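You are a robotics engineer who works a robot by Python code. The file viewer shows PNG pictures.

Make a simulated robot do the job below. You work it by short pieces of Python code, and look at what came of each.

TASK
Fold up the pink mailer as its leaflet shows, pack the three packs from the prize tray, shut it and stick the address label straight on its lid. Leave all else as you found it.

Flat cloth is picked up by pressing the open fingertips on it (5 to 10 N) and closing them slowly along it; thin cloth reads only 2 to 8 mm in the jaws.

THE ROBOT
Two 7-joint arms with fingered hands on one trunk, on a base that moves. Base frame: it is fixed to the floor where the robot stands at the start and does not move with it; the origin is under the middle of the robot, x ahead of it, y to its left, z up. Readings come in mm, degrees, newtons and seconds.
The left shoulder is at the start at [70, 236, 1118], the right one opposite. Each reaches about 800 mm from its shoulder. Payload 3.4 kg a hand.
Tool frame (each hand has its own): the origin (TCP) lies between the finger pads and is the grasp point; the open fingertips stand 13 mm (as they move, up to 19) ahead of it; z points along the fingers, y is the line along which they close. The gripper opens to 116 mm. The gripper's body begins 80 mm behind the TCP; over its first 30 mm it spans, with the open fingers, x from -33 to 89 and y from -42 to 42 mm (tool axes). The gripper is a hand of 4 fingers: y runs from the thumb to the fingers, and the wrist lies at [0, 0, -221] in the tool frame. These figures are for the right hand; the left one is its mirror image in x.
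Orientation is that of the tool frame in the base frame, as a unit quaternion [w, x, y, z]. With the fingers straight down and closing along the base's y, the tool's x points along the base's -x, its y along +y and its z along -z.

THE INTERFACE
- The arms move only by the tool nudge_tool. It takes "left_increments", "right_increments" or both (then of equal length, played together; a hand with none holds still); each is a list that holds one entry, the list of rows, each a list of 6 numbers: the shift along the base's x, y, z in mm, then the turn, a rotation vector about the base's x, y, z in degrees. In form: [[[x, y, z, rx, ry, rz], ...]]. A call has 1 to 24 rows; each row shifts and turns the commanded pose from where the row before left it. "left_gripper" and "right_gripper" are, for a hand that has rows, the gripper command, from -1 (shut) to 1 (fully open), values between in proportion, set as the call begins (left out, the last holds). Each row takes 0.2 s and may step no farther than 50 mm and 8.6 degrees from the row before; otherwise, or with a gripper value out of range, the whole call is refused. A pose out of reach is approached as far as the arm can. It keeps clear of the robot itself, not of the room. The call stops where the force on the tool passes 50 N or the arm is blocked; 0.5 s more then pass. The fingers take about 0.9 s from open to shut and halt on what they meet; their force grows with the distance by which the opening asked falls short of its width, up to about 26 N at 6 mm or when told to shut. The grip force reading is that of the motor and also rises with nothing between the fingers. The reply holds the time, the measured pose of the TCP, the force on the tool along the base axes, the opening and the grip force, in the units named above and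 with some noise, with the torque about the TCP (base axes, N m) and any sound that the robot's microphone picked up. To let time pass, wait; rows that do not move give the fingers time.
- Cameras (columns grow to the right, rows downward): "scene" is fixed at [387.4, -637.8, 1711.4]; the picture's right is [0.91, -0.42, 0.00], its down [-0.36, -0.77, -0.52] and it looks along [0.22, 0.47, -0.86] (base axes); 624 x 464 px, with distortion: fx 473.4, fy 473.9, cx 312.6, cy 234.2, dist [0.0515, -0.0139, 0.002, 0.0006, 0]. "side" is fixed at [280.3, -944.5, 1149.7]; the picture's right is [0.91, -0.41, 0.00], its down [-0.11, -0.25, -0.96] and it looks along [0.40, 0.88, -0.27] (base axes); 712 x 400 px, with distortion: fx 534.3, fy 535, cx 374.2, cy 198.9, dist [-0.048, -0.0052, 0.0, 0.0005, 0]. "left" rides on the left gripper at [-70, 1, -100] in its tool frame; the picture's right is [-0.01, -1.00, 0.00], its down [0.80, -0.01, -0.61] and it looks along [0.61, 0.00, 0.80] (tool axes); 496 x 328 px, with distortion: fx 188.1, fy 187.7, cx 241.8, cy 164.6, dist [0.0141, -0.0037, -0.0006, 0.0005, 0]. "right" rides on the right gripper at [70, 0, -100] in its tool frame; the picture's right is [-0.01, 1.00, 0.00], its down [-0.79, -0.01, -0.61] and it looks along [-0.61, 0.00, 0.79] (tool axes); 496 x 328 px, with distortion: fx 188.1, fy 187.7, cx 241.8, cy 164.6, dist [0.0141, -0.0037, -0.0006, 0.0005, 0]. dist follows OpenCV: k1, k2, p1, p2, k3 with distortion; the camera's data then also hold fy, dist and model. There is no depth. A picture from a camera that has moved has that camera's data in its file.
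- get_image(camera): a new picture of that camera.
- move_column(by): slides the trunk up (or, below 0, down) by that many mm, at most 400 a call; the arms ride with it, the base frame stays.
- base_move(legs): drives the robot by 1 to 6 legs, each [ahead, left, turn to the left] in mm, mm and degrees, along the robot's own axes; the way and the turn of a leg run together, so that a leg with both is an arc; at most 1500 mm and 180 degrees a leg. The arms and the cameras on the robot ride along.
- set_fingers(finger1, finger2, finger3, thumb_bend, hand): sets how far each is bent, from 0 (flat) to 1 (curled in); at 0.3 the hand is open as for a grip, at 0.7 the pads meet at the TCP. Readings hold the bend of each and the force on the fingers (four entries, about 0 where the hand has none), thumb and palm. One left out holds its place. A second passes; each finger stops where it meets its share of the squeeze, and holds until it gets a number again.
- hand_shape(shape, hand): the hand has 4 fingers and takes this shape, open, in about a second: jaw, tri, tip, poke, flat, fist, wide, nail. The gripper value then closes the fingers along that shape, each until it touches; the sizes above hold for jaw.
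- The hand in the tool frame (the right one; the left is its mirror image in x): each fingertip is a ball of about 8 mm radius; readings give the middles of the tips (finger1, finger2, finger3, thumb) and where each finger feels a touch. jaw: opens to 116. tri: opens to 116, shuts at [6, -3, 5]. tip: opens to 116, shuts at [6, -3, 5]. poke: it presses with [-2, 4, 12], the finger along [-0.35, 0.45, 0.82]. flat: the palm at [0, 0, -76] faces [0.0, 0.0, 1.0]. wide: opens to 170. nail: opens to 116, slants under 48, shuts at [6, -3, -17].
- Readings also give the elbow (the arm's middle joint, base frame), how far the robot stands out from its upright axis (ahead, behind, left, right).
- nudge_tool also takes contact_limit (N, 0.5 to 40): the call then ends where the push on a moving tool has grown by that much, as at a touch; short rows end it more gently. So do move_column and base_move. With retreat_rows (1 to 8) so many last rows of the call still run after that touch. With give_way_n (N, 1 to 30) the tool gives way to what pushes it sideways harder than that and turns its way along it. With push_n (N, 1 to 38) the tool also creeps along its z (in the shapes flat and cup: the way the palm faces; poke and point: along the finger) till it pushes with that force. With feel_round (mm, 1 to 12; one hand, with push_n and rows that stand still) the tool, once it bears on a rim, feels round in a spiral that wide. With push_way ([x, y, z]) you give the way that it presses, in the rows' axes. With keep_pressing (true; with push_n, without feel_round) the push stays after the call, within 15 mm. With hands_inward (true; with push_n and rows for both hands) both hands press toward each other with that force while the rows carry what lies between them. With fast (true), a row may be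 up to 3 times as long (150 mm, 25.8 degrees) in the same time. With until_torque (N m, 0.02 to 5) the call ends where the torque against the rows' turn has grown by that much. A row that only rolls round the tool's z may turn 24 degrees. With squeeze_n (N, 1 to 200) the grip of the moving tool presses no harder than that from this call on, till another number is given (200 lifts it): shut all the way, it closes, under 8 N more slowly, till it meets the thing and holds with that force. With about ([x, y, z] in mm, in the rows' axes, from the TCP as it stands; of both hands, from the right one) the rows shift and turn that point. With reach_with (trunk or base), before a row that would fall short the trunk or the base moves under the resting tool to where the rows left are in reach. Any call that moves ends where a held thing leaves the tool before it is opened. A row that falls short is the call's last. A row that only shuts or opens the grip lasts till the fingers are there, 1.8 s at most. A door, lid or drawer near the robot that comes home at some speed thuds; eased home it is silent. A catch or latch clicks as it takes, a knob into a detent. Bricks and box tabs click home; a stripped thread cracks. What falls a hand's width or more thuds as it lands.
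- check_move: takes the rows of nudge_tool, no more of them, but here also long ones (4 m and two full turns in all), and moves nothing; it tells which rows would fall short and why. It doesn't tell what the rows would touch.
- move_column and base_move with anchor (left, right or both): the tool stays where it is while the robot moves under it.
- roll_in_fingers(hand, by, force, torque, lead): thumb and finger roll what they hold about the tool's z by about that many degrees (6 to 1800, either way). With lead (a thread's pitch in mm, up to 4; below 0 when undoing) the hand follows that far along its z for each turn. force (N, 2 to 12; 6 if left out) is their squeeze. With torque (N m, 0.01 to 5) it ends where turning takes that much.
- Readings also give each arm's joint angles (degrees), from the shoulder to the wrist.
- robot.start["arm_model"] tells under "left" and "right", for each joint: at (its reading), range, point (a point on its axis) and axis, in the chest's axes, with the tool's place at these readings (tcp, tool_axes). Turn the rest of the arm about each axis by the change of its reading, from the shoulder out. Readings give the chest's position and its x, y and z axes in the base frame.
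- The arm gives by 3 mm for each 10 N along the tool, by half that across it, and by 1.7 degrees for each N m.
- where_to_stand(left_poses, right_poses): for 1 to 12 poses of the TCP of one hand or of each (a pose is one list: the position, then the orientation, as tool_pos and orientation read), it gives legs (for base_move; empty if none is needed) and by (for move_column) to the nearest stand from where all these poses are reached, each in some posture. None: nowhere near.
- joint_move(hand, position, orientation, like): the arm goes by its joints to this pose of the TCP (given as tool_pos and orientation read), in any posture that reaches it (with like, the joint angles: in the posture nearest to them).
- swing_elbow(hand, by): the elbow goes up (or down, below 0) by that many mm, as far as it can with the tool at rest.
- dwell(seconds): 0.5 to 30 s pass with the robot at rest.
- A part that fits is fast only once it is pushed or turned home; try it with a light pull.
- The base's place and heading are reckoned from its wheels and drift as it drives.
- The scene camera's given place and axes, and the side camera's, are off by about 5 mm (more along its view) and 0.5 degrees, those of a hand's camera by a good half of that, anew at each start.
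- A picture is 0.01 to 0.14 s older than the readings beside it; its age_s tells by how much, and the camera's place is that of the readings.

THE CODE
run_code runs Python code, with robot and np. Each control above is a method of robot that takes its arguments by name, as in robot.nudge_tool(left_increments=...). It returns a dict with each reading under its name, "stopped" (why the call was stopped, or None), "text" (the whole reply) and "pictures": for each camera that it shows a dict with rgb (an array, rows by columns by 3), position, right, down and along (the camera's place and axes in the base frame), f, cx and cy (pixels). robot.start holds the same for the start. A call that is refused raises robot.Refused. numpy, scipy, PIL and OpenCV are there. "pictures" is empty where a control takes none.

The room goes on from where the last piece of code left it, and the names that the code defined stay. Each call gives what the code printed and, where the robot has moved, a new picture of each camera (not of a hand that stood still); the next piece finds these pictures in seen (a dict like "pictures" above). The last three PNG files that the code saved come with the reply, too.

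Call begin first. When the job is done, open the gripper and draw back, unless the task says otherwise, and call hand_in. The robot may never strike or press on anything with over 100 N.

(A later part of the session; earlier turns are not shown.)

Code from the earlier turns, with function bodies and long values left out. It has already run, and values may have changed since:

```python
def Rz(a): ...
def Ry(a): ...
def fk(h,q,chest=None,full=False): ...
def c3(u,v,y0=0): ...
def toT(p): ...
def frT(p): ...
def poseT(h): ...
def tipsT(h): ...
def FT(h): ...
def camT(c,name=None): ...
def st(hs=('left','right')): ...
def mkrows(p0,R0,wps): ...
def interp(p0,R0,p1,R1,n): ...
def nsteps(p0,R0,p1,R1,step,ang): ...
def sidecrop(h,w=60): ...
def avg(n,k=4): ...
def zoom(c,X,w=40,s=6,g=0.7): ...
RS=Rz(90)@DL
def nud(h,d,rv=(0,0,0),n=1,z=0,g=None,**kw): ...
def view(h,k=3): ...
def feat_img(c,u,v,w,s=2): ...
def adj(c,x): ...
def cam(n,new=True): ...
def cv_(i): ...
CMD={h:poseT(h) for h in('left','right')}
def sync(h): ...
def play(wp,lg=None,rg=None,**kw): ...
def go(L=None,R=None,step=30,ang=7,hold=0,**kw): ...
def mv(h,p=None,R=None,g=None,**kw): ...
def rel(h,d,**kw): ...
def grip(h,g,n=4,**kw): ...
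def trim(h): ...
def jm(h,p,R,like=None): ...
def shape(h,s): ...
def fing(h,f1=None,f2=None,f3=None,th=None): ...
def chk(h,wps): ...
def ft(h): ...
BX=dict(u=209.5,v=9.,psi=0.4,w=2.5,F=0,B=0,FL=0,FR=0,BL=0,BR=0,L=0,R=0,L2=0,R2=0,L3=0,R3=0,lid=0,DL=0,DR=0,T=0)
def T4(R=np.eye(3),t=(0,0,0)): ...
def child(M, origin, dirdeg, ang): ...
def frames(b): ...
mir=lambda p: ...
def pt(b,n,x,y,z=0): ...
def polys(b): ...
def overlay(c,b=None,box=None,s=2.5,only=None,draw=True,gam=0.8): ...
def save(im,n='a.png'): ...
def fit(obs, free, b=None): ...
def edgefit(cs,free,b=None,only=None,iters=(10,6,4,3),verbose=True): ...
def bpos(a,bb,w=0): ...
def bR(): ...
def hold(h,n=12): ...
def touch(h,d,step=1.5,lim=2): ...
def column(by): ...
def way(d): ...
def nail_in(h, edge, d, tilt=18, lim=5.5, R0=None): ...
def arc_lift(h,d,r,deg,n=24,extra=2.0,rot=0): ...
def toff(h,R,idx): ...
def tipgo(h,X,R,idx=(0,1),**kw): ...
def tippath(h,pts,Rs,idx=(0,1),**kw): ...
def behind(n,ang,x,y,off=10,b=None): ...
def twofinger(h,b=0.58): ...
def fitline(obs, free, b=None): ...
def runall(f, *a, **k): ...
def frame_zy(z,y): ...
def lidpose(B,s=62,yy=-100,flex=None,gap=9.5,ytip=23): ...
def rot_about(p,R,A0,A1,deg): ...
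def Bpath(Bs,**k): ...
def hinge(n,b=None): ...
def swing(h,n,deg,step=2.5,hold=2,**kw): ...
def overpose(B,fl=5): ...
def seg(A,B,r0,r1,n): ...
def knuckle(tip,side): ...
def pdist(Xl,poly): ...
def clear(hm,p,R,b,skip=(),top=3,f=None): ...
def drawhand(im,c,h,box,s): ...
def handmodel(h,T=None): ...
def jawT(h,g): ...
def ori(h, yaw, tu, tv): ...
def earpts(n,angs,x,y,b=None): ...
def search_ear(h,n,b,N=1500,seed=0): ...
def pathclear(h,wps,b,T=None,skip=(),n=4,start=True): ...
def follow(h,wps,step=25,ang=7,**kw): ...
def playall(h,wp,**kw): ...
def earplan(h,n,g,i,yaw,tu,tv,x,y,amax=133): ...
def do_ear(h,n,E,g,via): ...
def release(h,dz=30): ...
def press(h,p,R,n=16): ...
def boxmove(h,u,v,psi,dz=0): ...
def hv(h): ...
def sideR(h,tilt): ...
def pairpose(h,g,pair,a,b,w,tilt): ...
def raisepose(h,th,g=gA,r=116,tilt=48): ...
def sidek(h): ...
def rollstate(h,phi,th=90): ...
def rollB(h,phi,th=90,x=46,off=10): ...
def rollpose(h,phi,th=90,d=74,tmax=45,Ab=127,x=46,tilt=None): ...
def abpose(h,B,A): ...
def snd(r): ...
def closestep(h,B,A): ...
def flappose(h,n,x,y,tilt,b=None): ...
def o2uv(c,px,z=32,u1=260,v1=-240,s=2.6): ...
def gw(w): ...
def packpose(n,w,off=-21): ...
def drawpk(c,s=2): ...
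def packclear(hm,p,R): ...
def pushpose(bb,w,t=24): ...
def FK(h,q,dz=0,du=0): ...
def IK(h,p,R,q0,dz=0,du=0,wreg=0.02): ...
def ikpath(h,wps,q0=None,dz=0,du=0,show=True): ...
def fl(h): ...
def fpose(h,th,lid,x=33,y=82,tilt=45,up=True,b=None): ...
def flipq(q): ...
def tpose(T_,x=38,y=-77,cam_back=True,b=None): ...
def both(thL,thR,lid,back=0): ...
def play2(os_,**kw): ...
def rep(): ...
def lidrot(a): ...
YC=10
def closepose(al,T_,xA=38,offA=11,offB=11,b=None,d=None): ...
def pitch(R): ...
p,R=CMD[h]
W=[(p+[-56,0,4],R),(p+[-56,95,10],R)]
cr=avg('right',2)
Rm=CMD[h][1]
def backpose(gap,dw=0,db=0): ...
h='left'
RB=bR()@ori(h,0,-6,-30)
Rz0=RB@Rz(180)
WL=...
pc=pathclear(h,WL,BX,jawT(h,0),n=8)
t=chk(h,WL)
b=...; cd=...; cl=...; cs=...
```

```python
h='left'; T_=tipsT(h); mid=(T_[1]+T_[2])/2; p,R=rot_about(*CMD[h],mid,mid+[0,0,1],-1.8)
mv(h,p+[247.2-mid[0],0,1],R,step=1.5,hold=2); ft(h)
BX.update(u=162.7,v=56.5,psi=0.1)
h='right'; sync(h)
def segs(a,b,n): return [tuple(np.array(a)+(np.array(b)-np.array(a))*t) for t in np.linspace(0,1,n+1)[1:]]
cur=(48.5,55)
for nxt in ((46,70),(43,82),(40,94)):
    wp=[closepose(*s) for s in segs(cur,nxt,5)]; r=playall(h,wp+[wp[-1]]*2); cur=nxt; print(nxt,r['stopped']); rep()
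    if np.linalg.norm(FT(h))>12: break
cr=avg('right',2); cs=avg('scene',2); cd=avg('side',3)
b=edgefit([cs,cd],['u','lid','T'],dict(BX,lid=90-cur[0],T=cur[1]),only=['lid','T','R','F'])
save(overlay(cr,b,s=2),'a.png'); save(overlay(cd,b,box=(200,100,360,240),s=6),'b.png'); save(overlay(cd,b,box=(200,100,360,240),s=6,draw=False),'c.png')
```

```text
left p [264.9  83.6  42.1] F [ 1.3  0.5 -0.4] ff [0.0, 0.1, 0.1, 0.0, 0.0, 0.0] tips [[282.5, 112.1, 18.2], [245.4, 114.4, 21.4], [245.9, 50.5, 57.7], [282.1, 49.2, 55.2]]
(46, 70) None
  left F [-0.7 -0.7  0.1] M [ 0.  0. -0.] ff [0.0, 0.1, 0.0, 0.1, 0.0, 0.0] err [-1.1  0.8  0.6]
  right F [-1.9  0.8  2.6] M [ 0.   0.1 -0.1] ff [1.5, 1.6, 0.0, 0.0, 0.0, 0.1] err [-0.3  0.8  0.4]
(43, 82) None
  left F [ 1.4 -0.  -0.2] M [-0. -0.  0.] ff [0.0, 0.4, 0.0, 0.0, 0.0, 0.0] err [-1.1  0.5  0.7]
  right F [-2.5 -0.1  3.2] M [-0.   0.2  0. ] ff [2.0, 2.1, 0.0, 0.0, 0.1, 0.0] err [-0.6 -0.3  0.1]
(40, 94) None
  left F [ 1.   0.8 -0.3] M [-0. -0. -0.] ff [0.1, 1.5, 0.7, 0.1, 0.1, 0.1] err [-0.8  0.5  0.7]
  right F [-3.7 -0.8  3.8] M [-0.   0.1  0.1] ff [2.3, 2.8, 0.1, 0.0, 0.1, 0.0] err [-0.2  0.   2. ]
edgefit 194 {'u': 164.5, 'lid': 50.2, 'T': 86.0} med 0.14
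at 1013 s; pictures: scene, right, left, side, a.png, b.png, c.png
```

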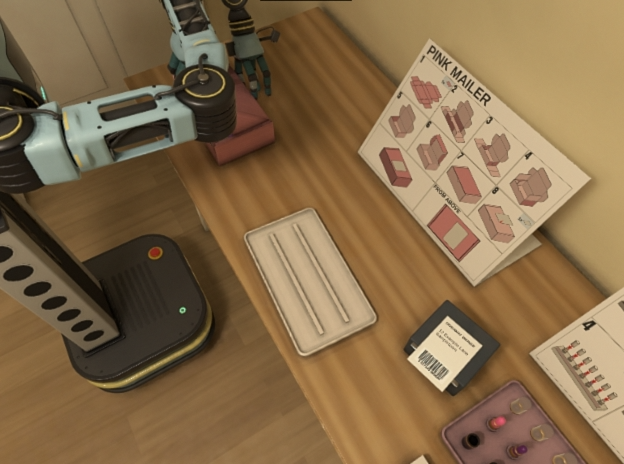

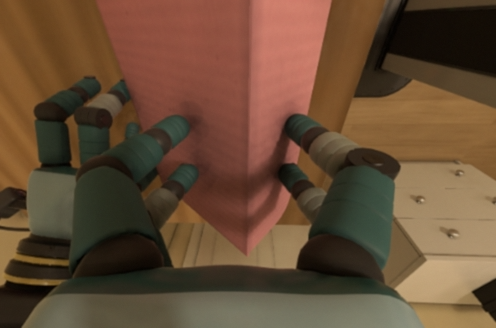

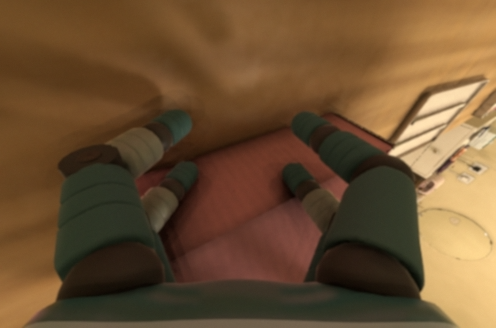

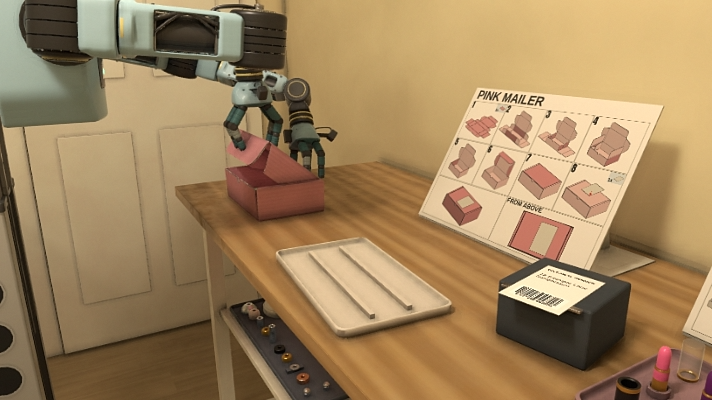

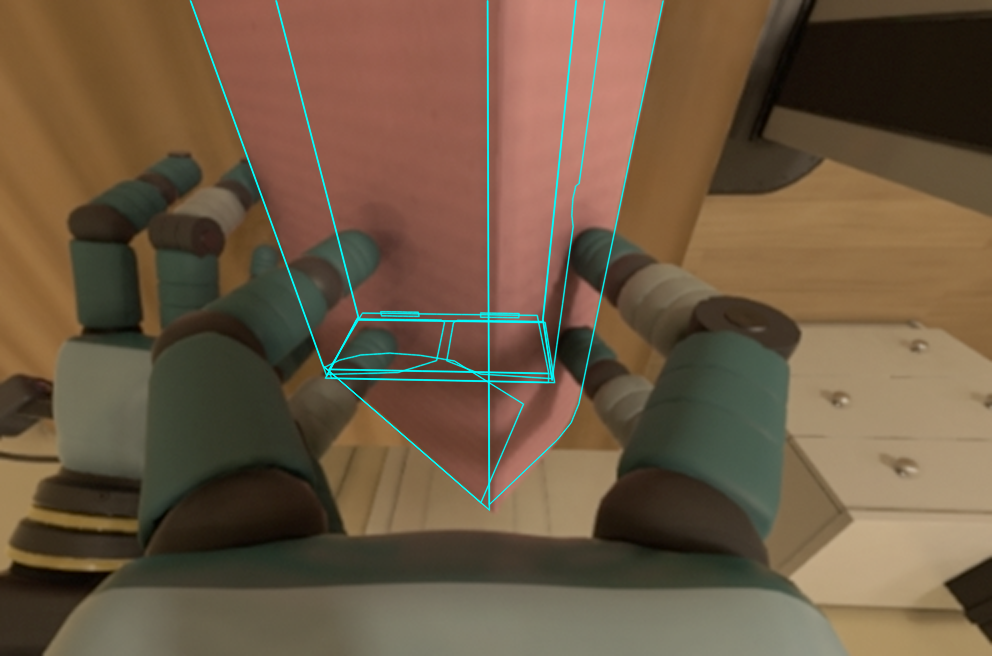

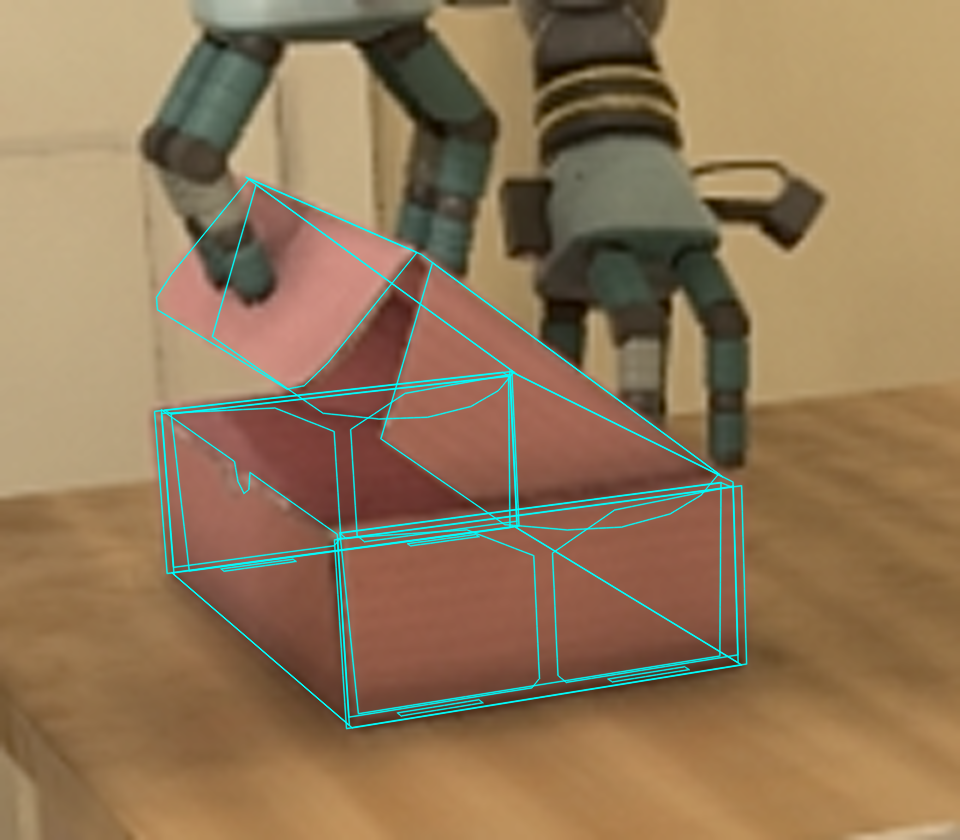

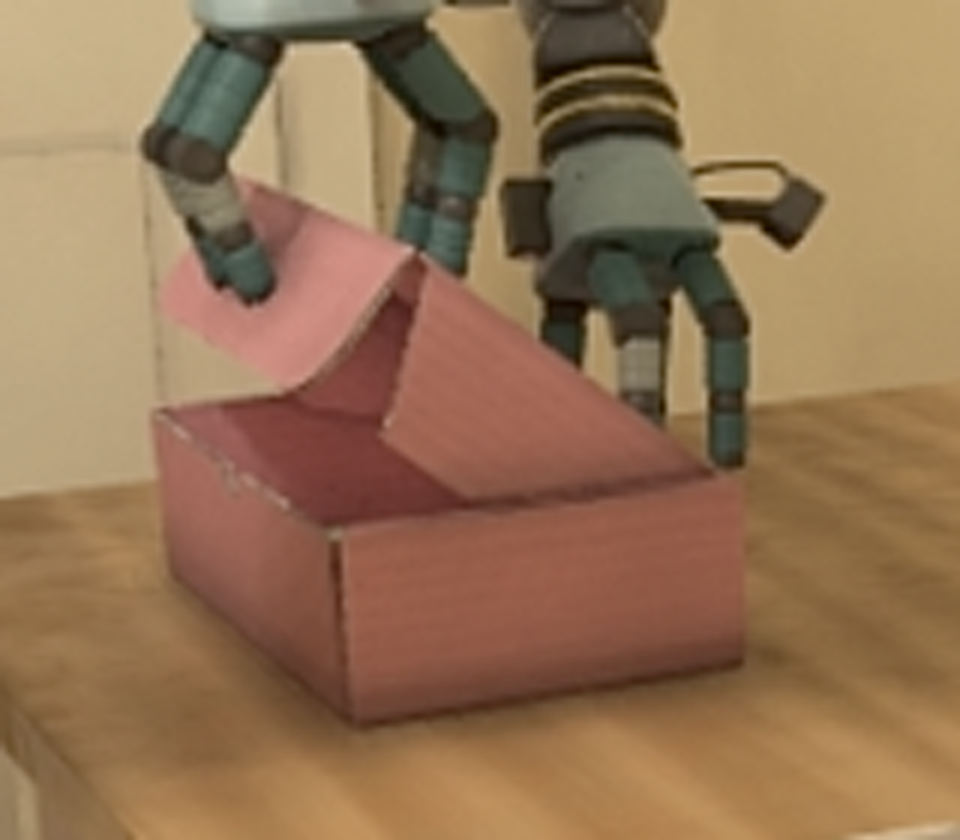

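```python
BX.update(u=164.0)
h='right'
for nxt in ((36,103),(31,109)):
    wp=[closepose(*s) for s in segs(cur,nxt,5)]; r=playall(h,wp+[wp[-1]]*2); cur=nxt; print(nxt,r['stopped']); rep()
    if np.linalg.norm(FT(h))>12: break
cr=avg('right',2); cs=avg('scene',2); cd=avg('side',4)
b=edgefit([cs,cd,cr],['u','lid','T'],dict(BX,lid=90-cur[0],T=cur[1]-4),only=['lid','T','R','F'])
print('edge',pt(b,'T',63,0,-3)-pt(b,'base',0,0,-2.5))
save(overlay(cr,b,s=2,draw=False),'a.png'); save(overlay(cd,b,box=(200,100,360,240),s=6),'b.png'); save(overlay(cd,b,box=(200,100,360,240),s=6,draw=False),'c.png')
```

```text
(36, 103) None
  left F [ 2.1 -0.5 -0.4] M [ 0. -0. -0.] ff [0.1, 1.8, 0.6, 0.0, 0.1, 0.0] err [-0.7  0.5  0.7]
  right F [-4.1 -1.6  3.5] M [-0.1  0.1  0.1] ff [2.6, 2.5, 0.0, 0.0, 0.0, 0.1] err [0.1 0.9 1.1]
(31, 109) None
  left F [ 2.  -0.3 -0.3] M [-0. -0. -0.] ff [0.0, 1.9, 0.8, 0.0, 0.1, 0.0] err [-0.7  0.5  0.7]
  right F [-4.7 -0.5  3. ] M [-0.   0.2 -0. ] ff [2.3, 2.4, 0.0, 0.0, 0.0, 0.0] err [-0.5  0.7  0.6]
edgefit 252 {'u': 162.9, 'lid': 60.2, 'T': 97.8} med 0.58
edge [-76.1  -0.1  83.7]
at 1017 s; pictures: scene, right, side, a.png, b.png, c.png
```

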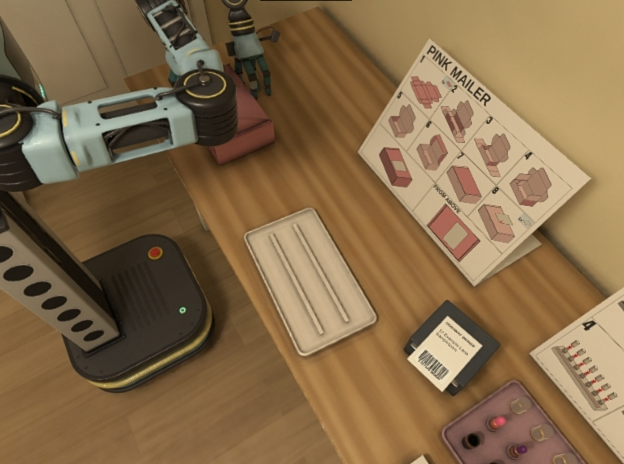

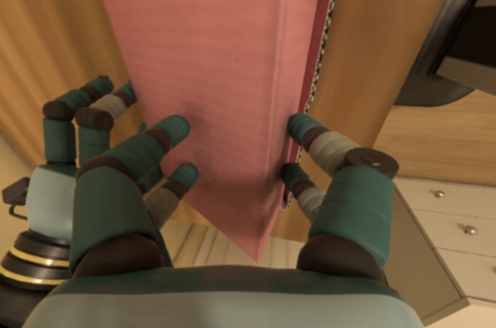

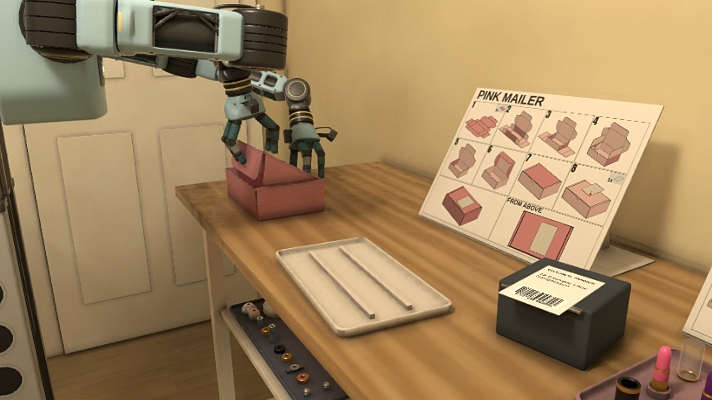

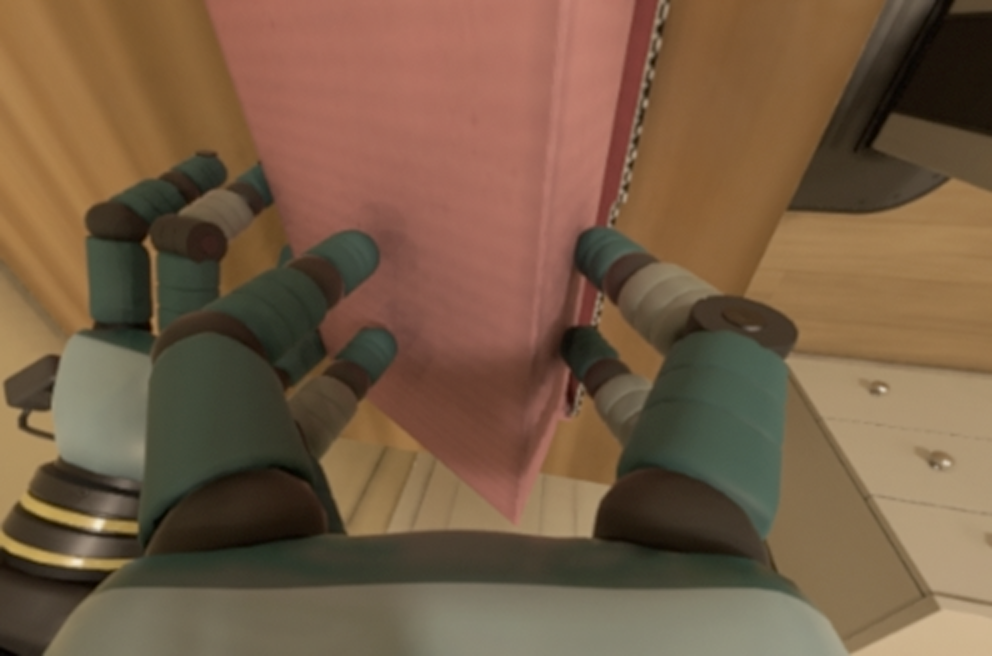

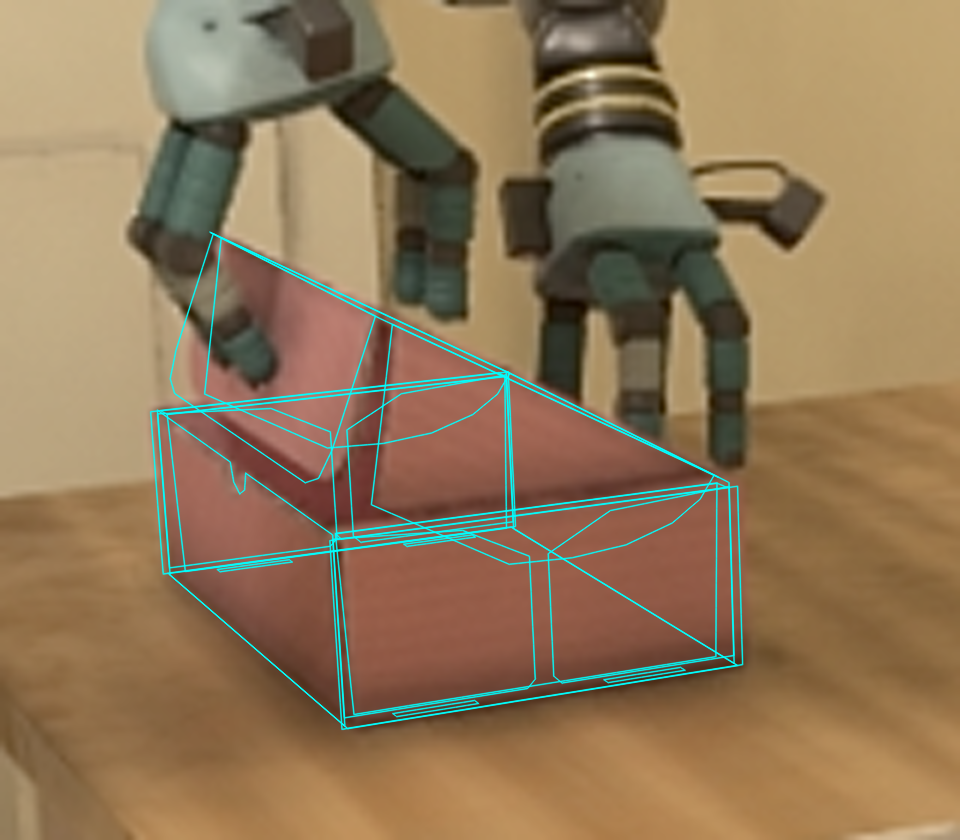

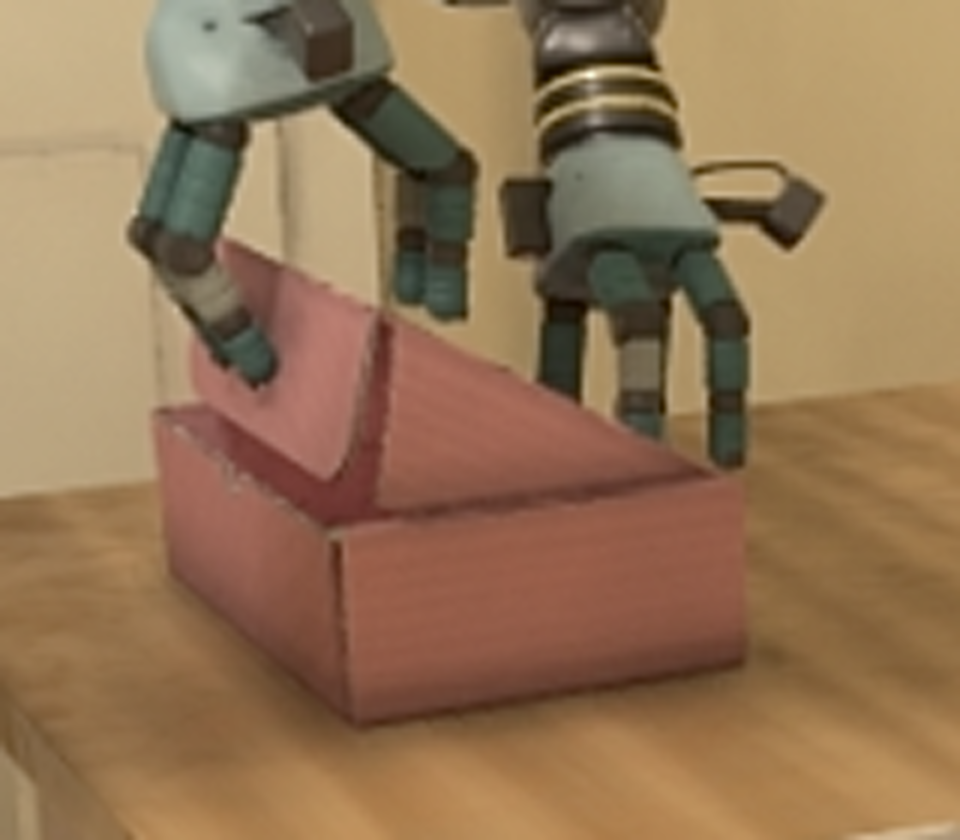

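```python
h='right'
for nxt in ((26,110),(21.5,109)):
    wp=[closepose(*s) for s in segs(cur,nxt,5)]; r=playall(h,wp+[wp[-1]]*2); cur=nxt; print(nxt,r['stopped']); rep()
    if np.linalg.norm(FT(h))>10: break
ft(h)
cr=avg('right',2); cd=avg('side',4)
save(overlay(cr,b,s=2,draw=False),'a.png'); save(overlay(cd,b,box=(200,100,360,240),s=6,draw=False),'c.png')
```

```text
(26, 110) None
  left F [3.1 0.9 1.3] M [-0.  -0.  -0.1] ff [0.0, 2.0, 0.9, 0.1, 0.1, 0.0] err [-0.5  0.6  0.8]
  right F [-3.8 -0.9  2.5] M [-0.   0.1  0. ] ff [1.8, 1.8, 0.0, 0.0, 0.0, 0.1] err [-1.2  0.4  0.4]
(21.5, 109) None
  left F [2.2 1.2 0.4] M [-0.  -0.  -0.1] ff [0.1, 2.0, 1.2, 0.1, 0.0, 0.0] err [-0.6  0.6  0.6]
  right F [-3.4 -1.2  2.8] M [-0.   0.1 -0. ] ff [1.9, 1.6, 0.0, 0.0, 0.0, 0.0] err [0.6 1.  1.2]
right p [125.9  67.4 104.5] F [-3.4 -1.2  2.8] ff [1.9, 1.6, 0.0, 0.0, 0.0, 0.0] tips [[93.6, 48.4, 85.7], [92.7, 86.5, 86.6], [163.3, 86.3, 113.4], [162.7, 49.7, 113.6]]
at 1020 s; pictures: scene, right, side, a.png, c.png
```

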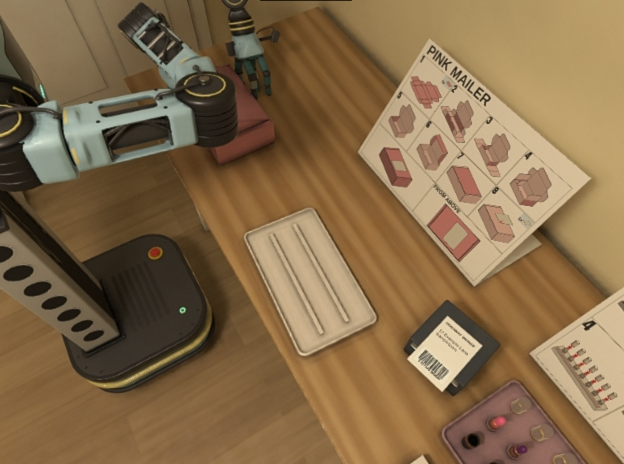

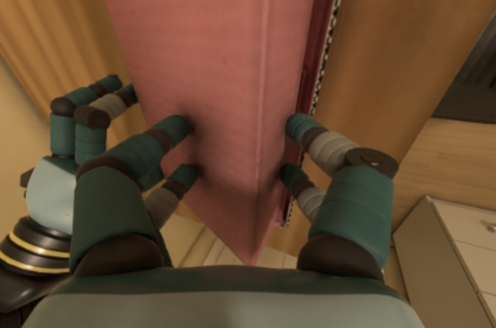

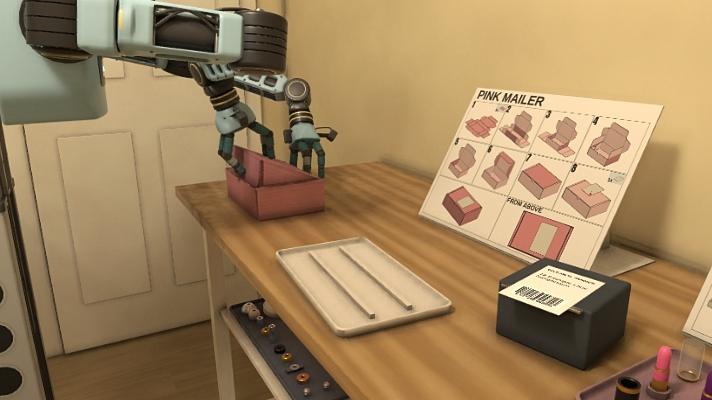

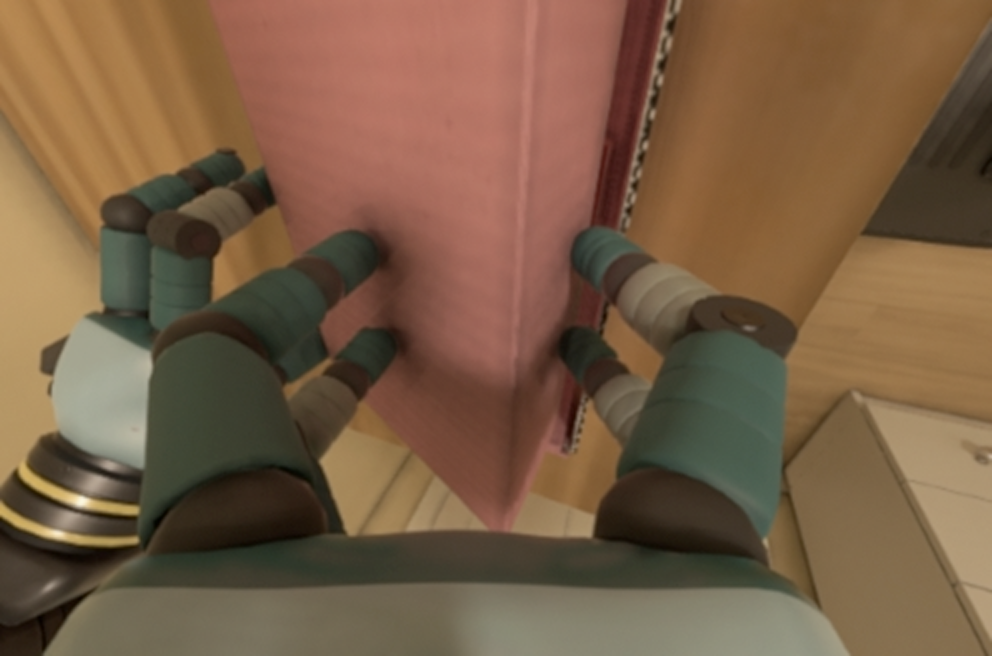

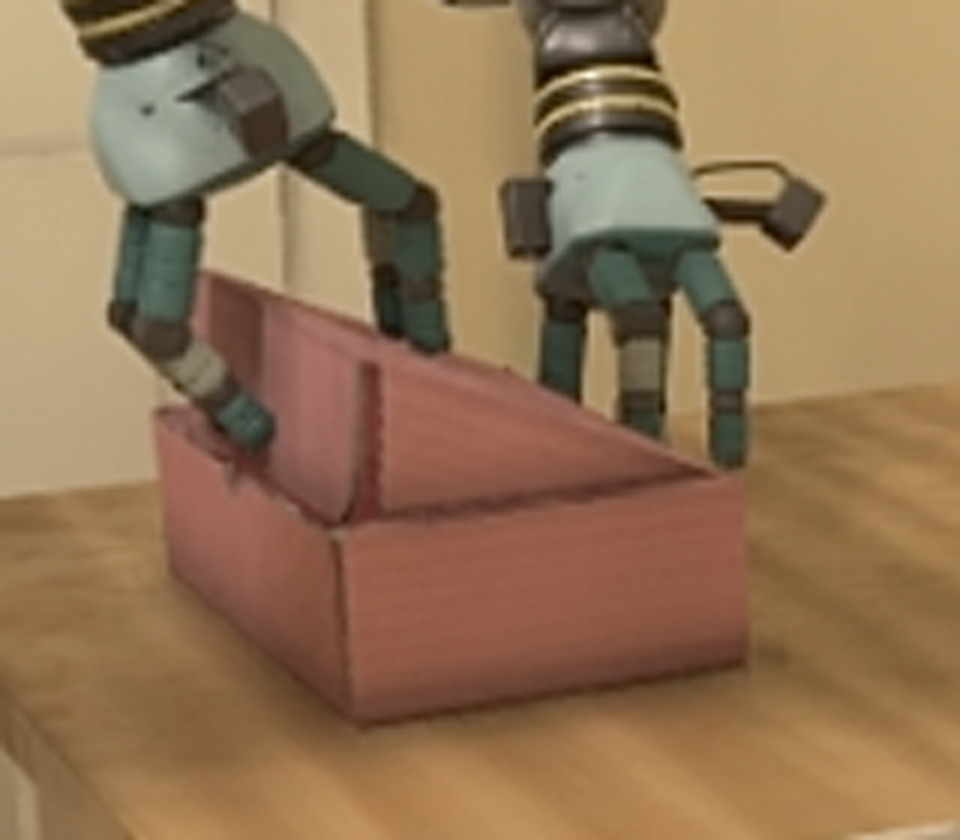

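```python
h='right'
def lidB(al,pit,yB=97,off=11):
    B=pt(dict(BX,lid=90-al),'lid',yB,YC,-off); R=bR()@Ry(pit-90)@RS
    return B-R@jawT('right',0)[2:].mean(0),R
print(pitch(lidB(20,68)[1]),lidB(21.5,68)[0],CMD[h][0])
wp=[lidB(21.5-1.5*min(1,i/2),p_) for i,p_ in enumerate(np.linspace(68,96,11))][1:]
r=playall(h,wp+[wp[-1]]*2); print(r['stopped']); rep()
save(overlay(avg('side',3),box=(200,100,360,240),s=6,draw=False),'a.png')
for a0,a1 in ((20,13),(13,6)):
    wp=[lidB(a,90+a*0.3,97+(20-a)*0.6) for a in np.linspace(a0,a1,6)[1:]]
    r=playall(h,wp+[wp[-1]]*2); print(a1,r['stopped']); rep()
    if np.linalg.norm(FT(h))>12: break
ft(h)
save(overlay(avg('right',2),s=2,draw=False),'b.png'); save(overlay(avg('side',3),box=(200,100,360,240),s=6,draw=False),'c.png')
```

```text
68.0 [115.1  66.4 107.1] [125.3  66.4 103.3]
None
  left F [ 0.6 -1.  -0.7] M [ 0. -0. -0.] ff [0.1, 0.0, 0.1, 0.1, 0.0, 0.1] err [-0.8  0.6  0.4]
  right F [0.9 0.2 1.4] M [-0.  -0.1 -0. ] ff [0.0, 0.0, 0.5, 0.0, 0.6, 0.0] err [-0.2 -0.5  1.4]
13 None
  left F [0.5 1.  0.3] M [-0. -0. -0.] ff [0.0, 0.1, 0.0, 0.0, 0.1, 0.0] err [-0.8  0.6  0.4]
  right F [0.3 0.2 1.6] M [-0.  -0.1  0. ] ff [0.1, 0.1, 0.7, 0.0, 1.5, 0.0] err [-1.4  0.1  1.2]
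6 None
  left F [ 0.4 -0.5  0.3] M [-0.  0.  0.] ff [0.1, 0.0, 0.0, 0.0, 0.0, 0.1] err [-0.8  0.6  0.4]
  right F [1.7 1.2 2.5] M [-0.  -0.1  0. ] ff [0.0, 0.0, 0.0, 0.1, 2.4, 0.0] err [-0.2  0.4  2. ]
right p [ 96.7  66.7 100.6] F [1.7 1.2 2.5] ff [0.0, 0.0, 0.0, 0.1, 2.4, 0.0] tips [[59.5, 47.9, 96.0], [59.2, 86.0, 97.2], [132.1, 86.0, 95.8], [134.5, 47.7, 94.5]]
at 1026 s; pictures: scene, right, side, a.png, b.png, c.png
```

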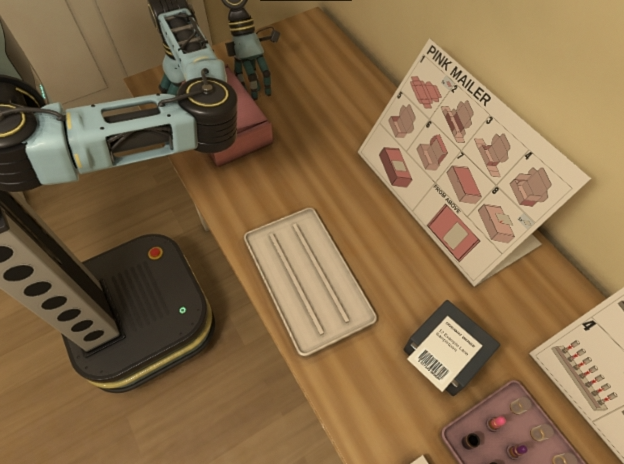

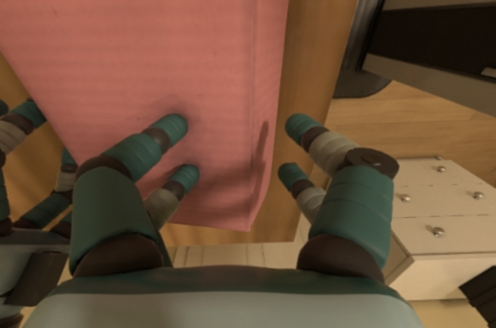

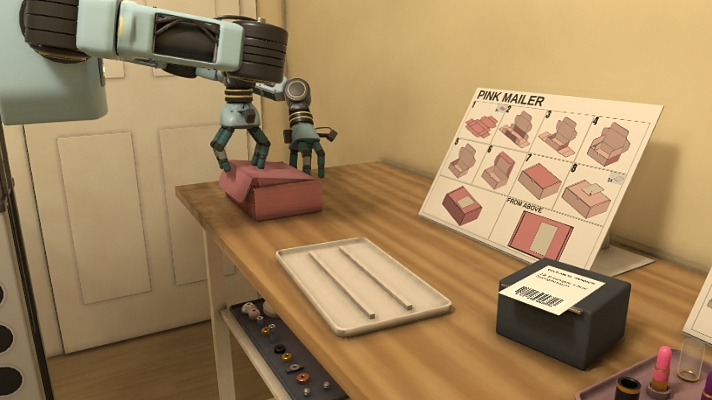

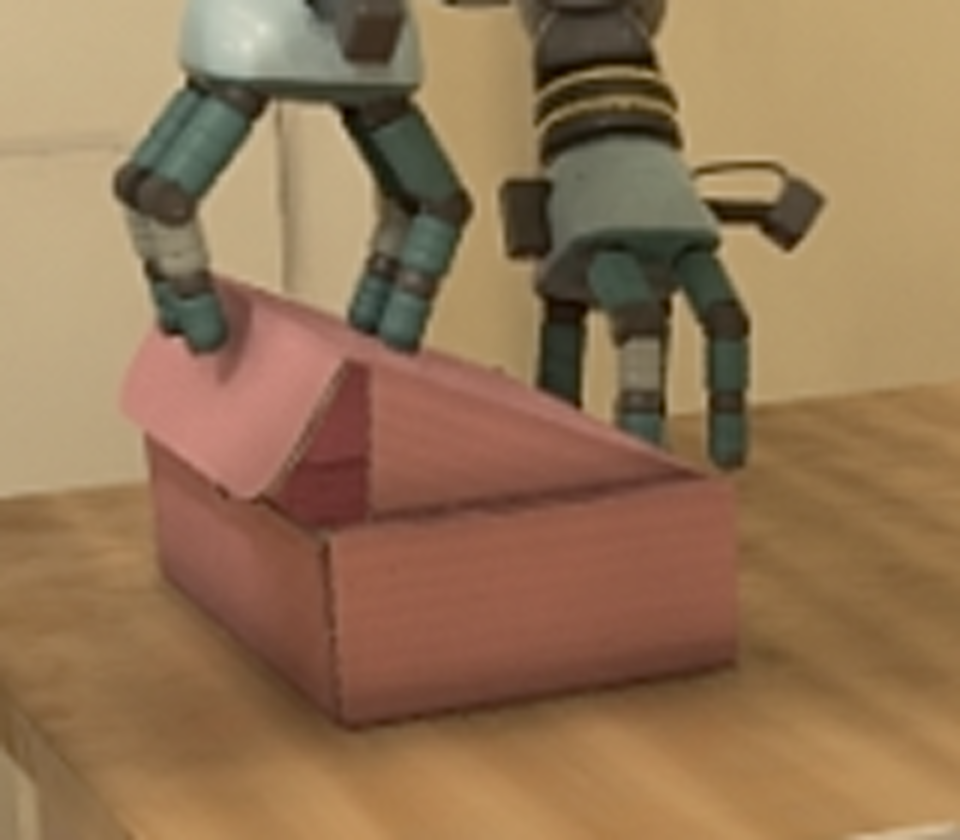

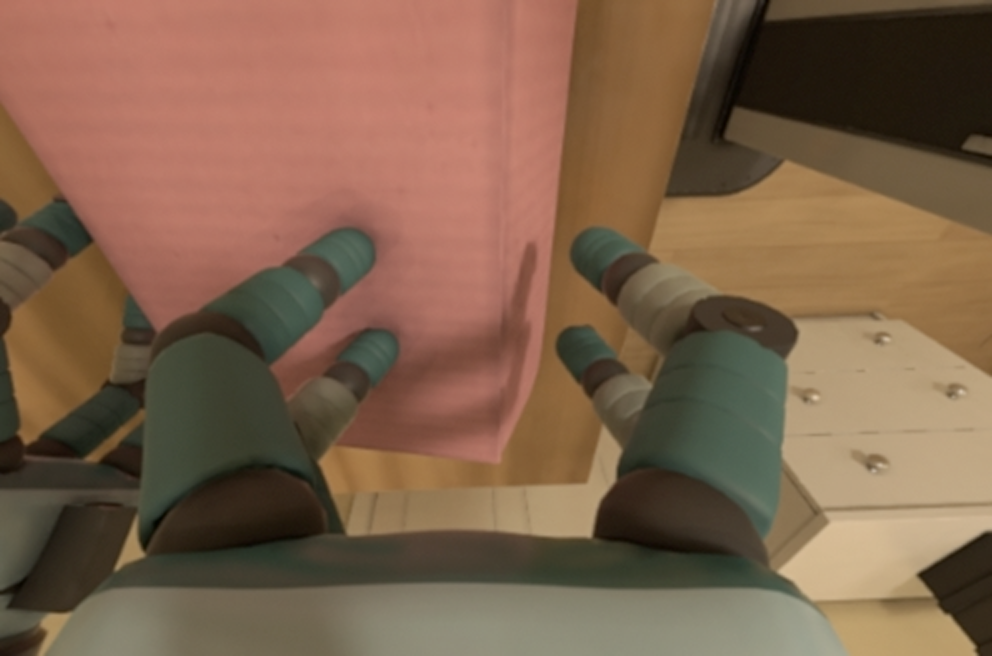

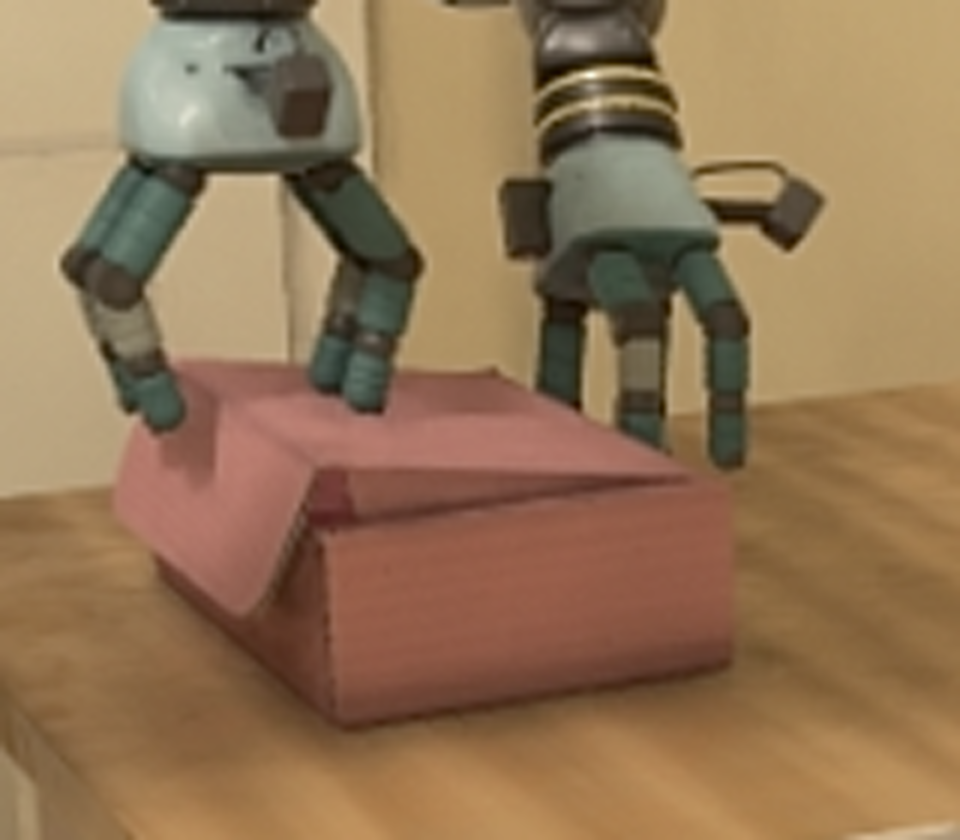

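```python
h='right'
for a0,a1 in ((6,14),(14,22),(22,32)):
    wp=[lidB(a,92+(a-6)*0.5,103) for a in np.linspace(a0,a1,6)[1:]]
    r=playall(h,wp+[wp[-1]]*2); print(a1,r['stopped']); rep()
cr=avg('right',2); cs=avg('scene',3); cd=avg('side',4); cl=avg('left',2)
b=edgefit([cs,cd,cl],['u','v','psi','lid','T'],dict(BX,u=160,lid=66,T=68),only=['lid','T','R','F','B'])
save(overlay(cr,b,s=2),'a.png'); save(overlay(cd,b,box=(200,100,360,240),s=6),'b.png'); save(overlay(cd,b,box=(200,100,360,240),s=6,draw=False),'c.png')
```

```text
14 None
  left F [-0.2  0.9 -0.1] M [0. 0. 0.] ff [0.1, 0.0, 0.0, 0.0, 0.0, 0.0] err [-0.8  0.5  0.7]
  right F [-0.8  0.7 -0.2] M [ 0.   0.  -0.1] ff [0.1, 0.0, 0.0, 0.1, 0.0, 0.1] err [ 0.7 -0.2  1.1]
22 None
  left F [-0.2  0.4 -0.3] M [-0.  0. -0.] ff [0.0, 0.0, 0.1, 0.0, 0.0, 0.0] err [-0.8  0.6  0.6]
  right F [0.3 0.1 0.8] M [-0.  0. -0.] ff [0.1, 0.0, 0.0, 0.0, 0.0, 0.1] err [ 0.1 -0.   0.5]
32 None
  left F [-0.1 -0.9 -0.3] M [-0. -0.  0.] ff [0.1, 0.0, 0.0, 0.0, 0.0, 0.1] err [-0.8  0.5  0.6]
  right F [0.5 0.7 0.7] M [ 0.  0. -0.] ff [0.0, 0.0, 0.0, 0.0, 0.0, 0.0] err [1.5 1.4 1.2]
edgefit 262 {'u': 160.8, 'v': 56.1, 'psi': 0.0, 'lid': 73.4, 'T': 68.0} med 0.39
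at 1031 s; pictures: scene, right, side, a.png, b.png, c.png
```

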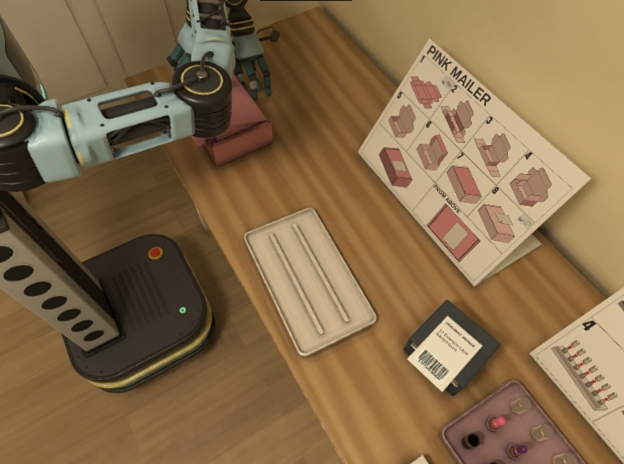

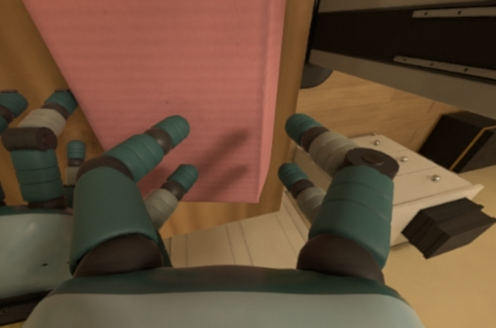

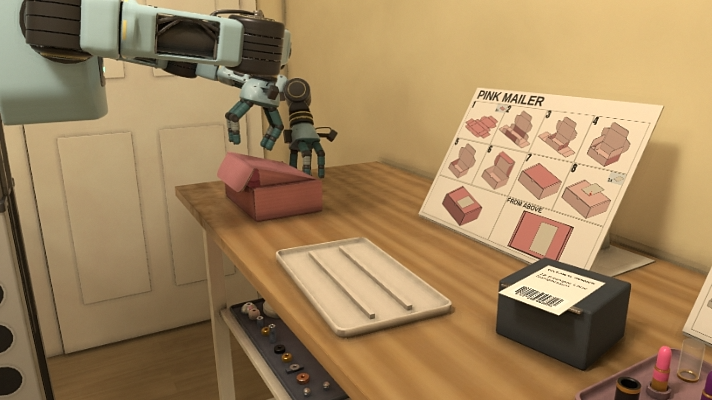

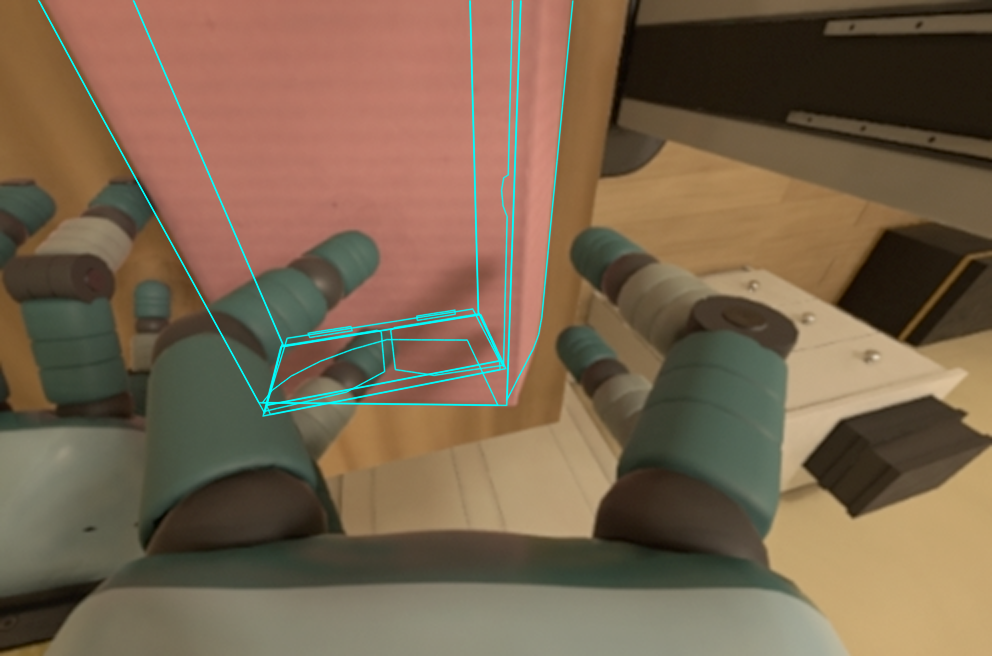

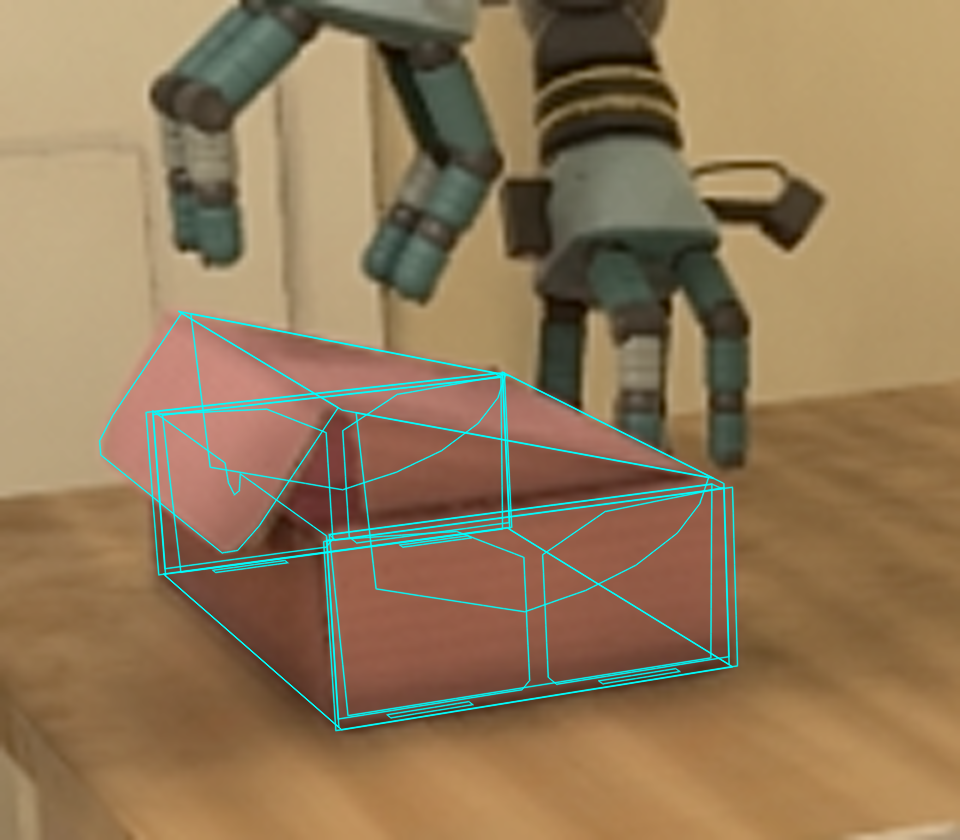

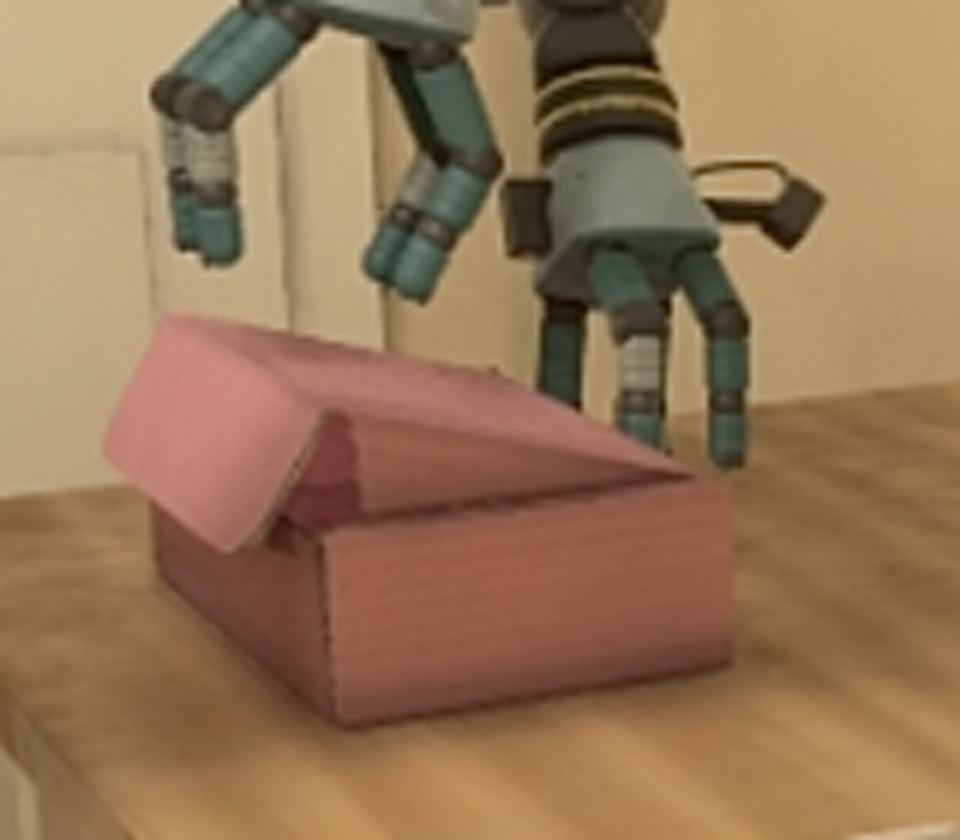

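```python
BX.update(u=160.8,v=56.3,psi=0,lid=73.4,T=69)
h='right'; g=0.7; T=jawT(h,g); hm=handmodel(h,T)
k=knuckle(T[0],1); dl=np.array([0,T[0][1]-k[1],T[0][2]-k[2]]); dl/=np.linalg.norm(dl); print('link slant',np.degrees(np.arctan2(-dl[1],dl[2])))
def hookpose(gap,s=9,slope=44):
    R=bR()@Ry(slope+np.degrees(np.arctan2(-dl[1],dl[2]))-90)@RS; d=R@dl; n=np.array([-d[2],0,d[0]])
    E=pt(BX,'T',63,YC,-1.5); A=E-n*(8.5+gap)+d*s
    return A-R@T[:2].mean(0),R
pk,Rk=hookpose(7); print(pk,pitch(Rk))
W=[(hookpose(14,-45)[0]+[0,0,35],Rk),hookpose(12,-25),hookpose(7),hookpose(0)]
print(pathclear(h,W,BX,T,n=8))
H0,H1=hinge('lid')
WU=[rot_about(*hookpose(0),H0,H1,-a) for a in np.arange(2,19,2)]
print(clear(hm,*WU[-1],dict(BX,lid=73.4-18),top=4)); print(chk(h,W+WU)[:300])
```

```text
link slant 3.753763470129648
[93.4 66.3 86.9] 47.8
[(34.7, 'tip2', 'lid'), (23.1, 'tip3', 'lid'), (6.1, 'dist1', 'T'), (-0.8, 'dist1', 'T')]
[(-0.8, 'dist0', 'T'), (18.1, 'tip3', 'lid'), (33.5, 'tip1', 'F'), (71.6, 'tip2', 'DL')]
every row is in reach
right fingertips at the last pose, as now bent (base frame): [[471.0, 215.0, 914.0], [467.0, 253.0, 914.0], [534.0, 259.0, 945.0], [538.0, 222.0, 944.0]]
at 1031 s; pictures: scene, side
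```

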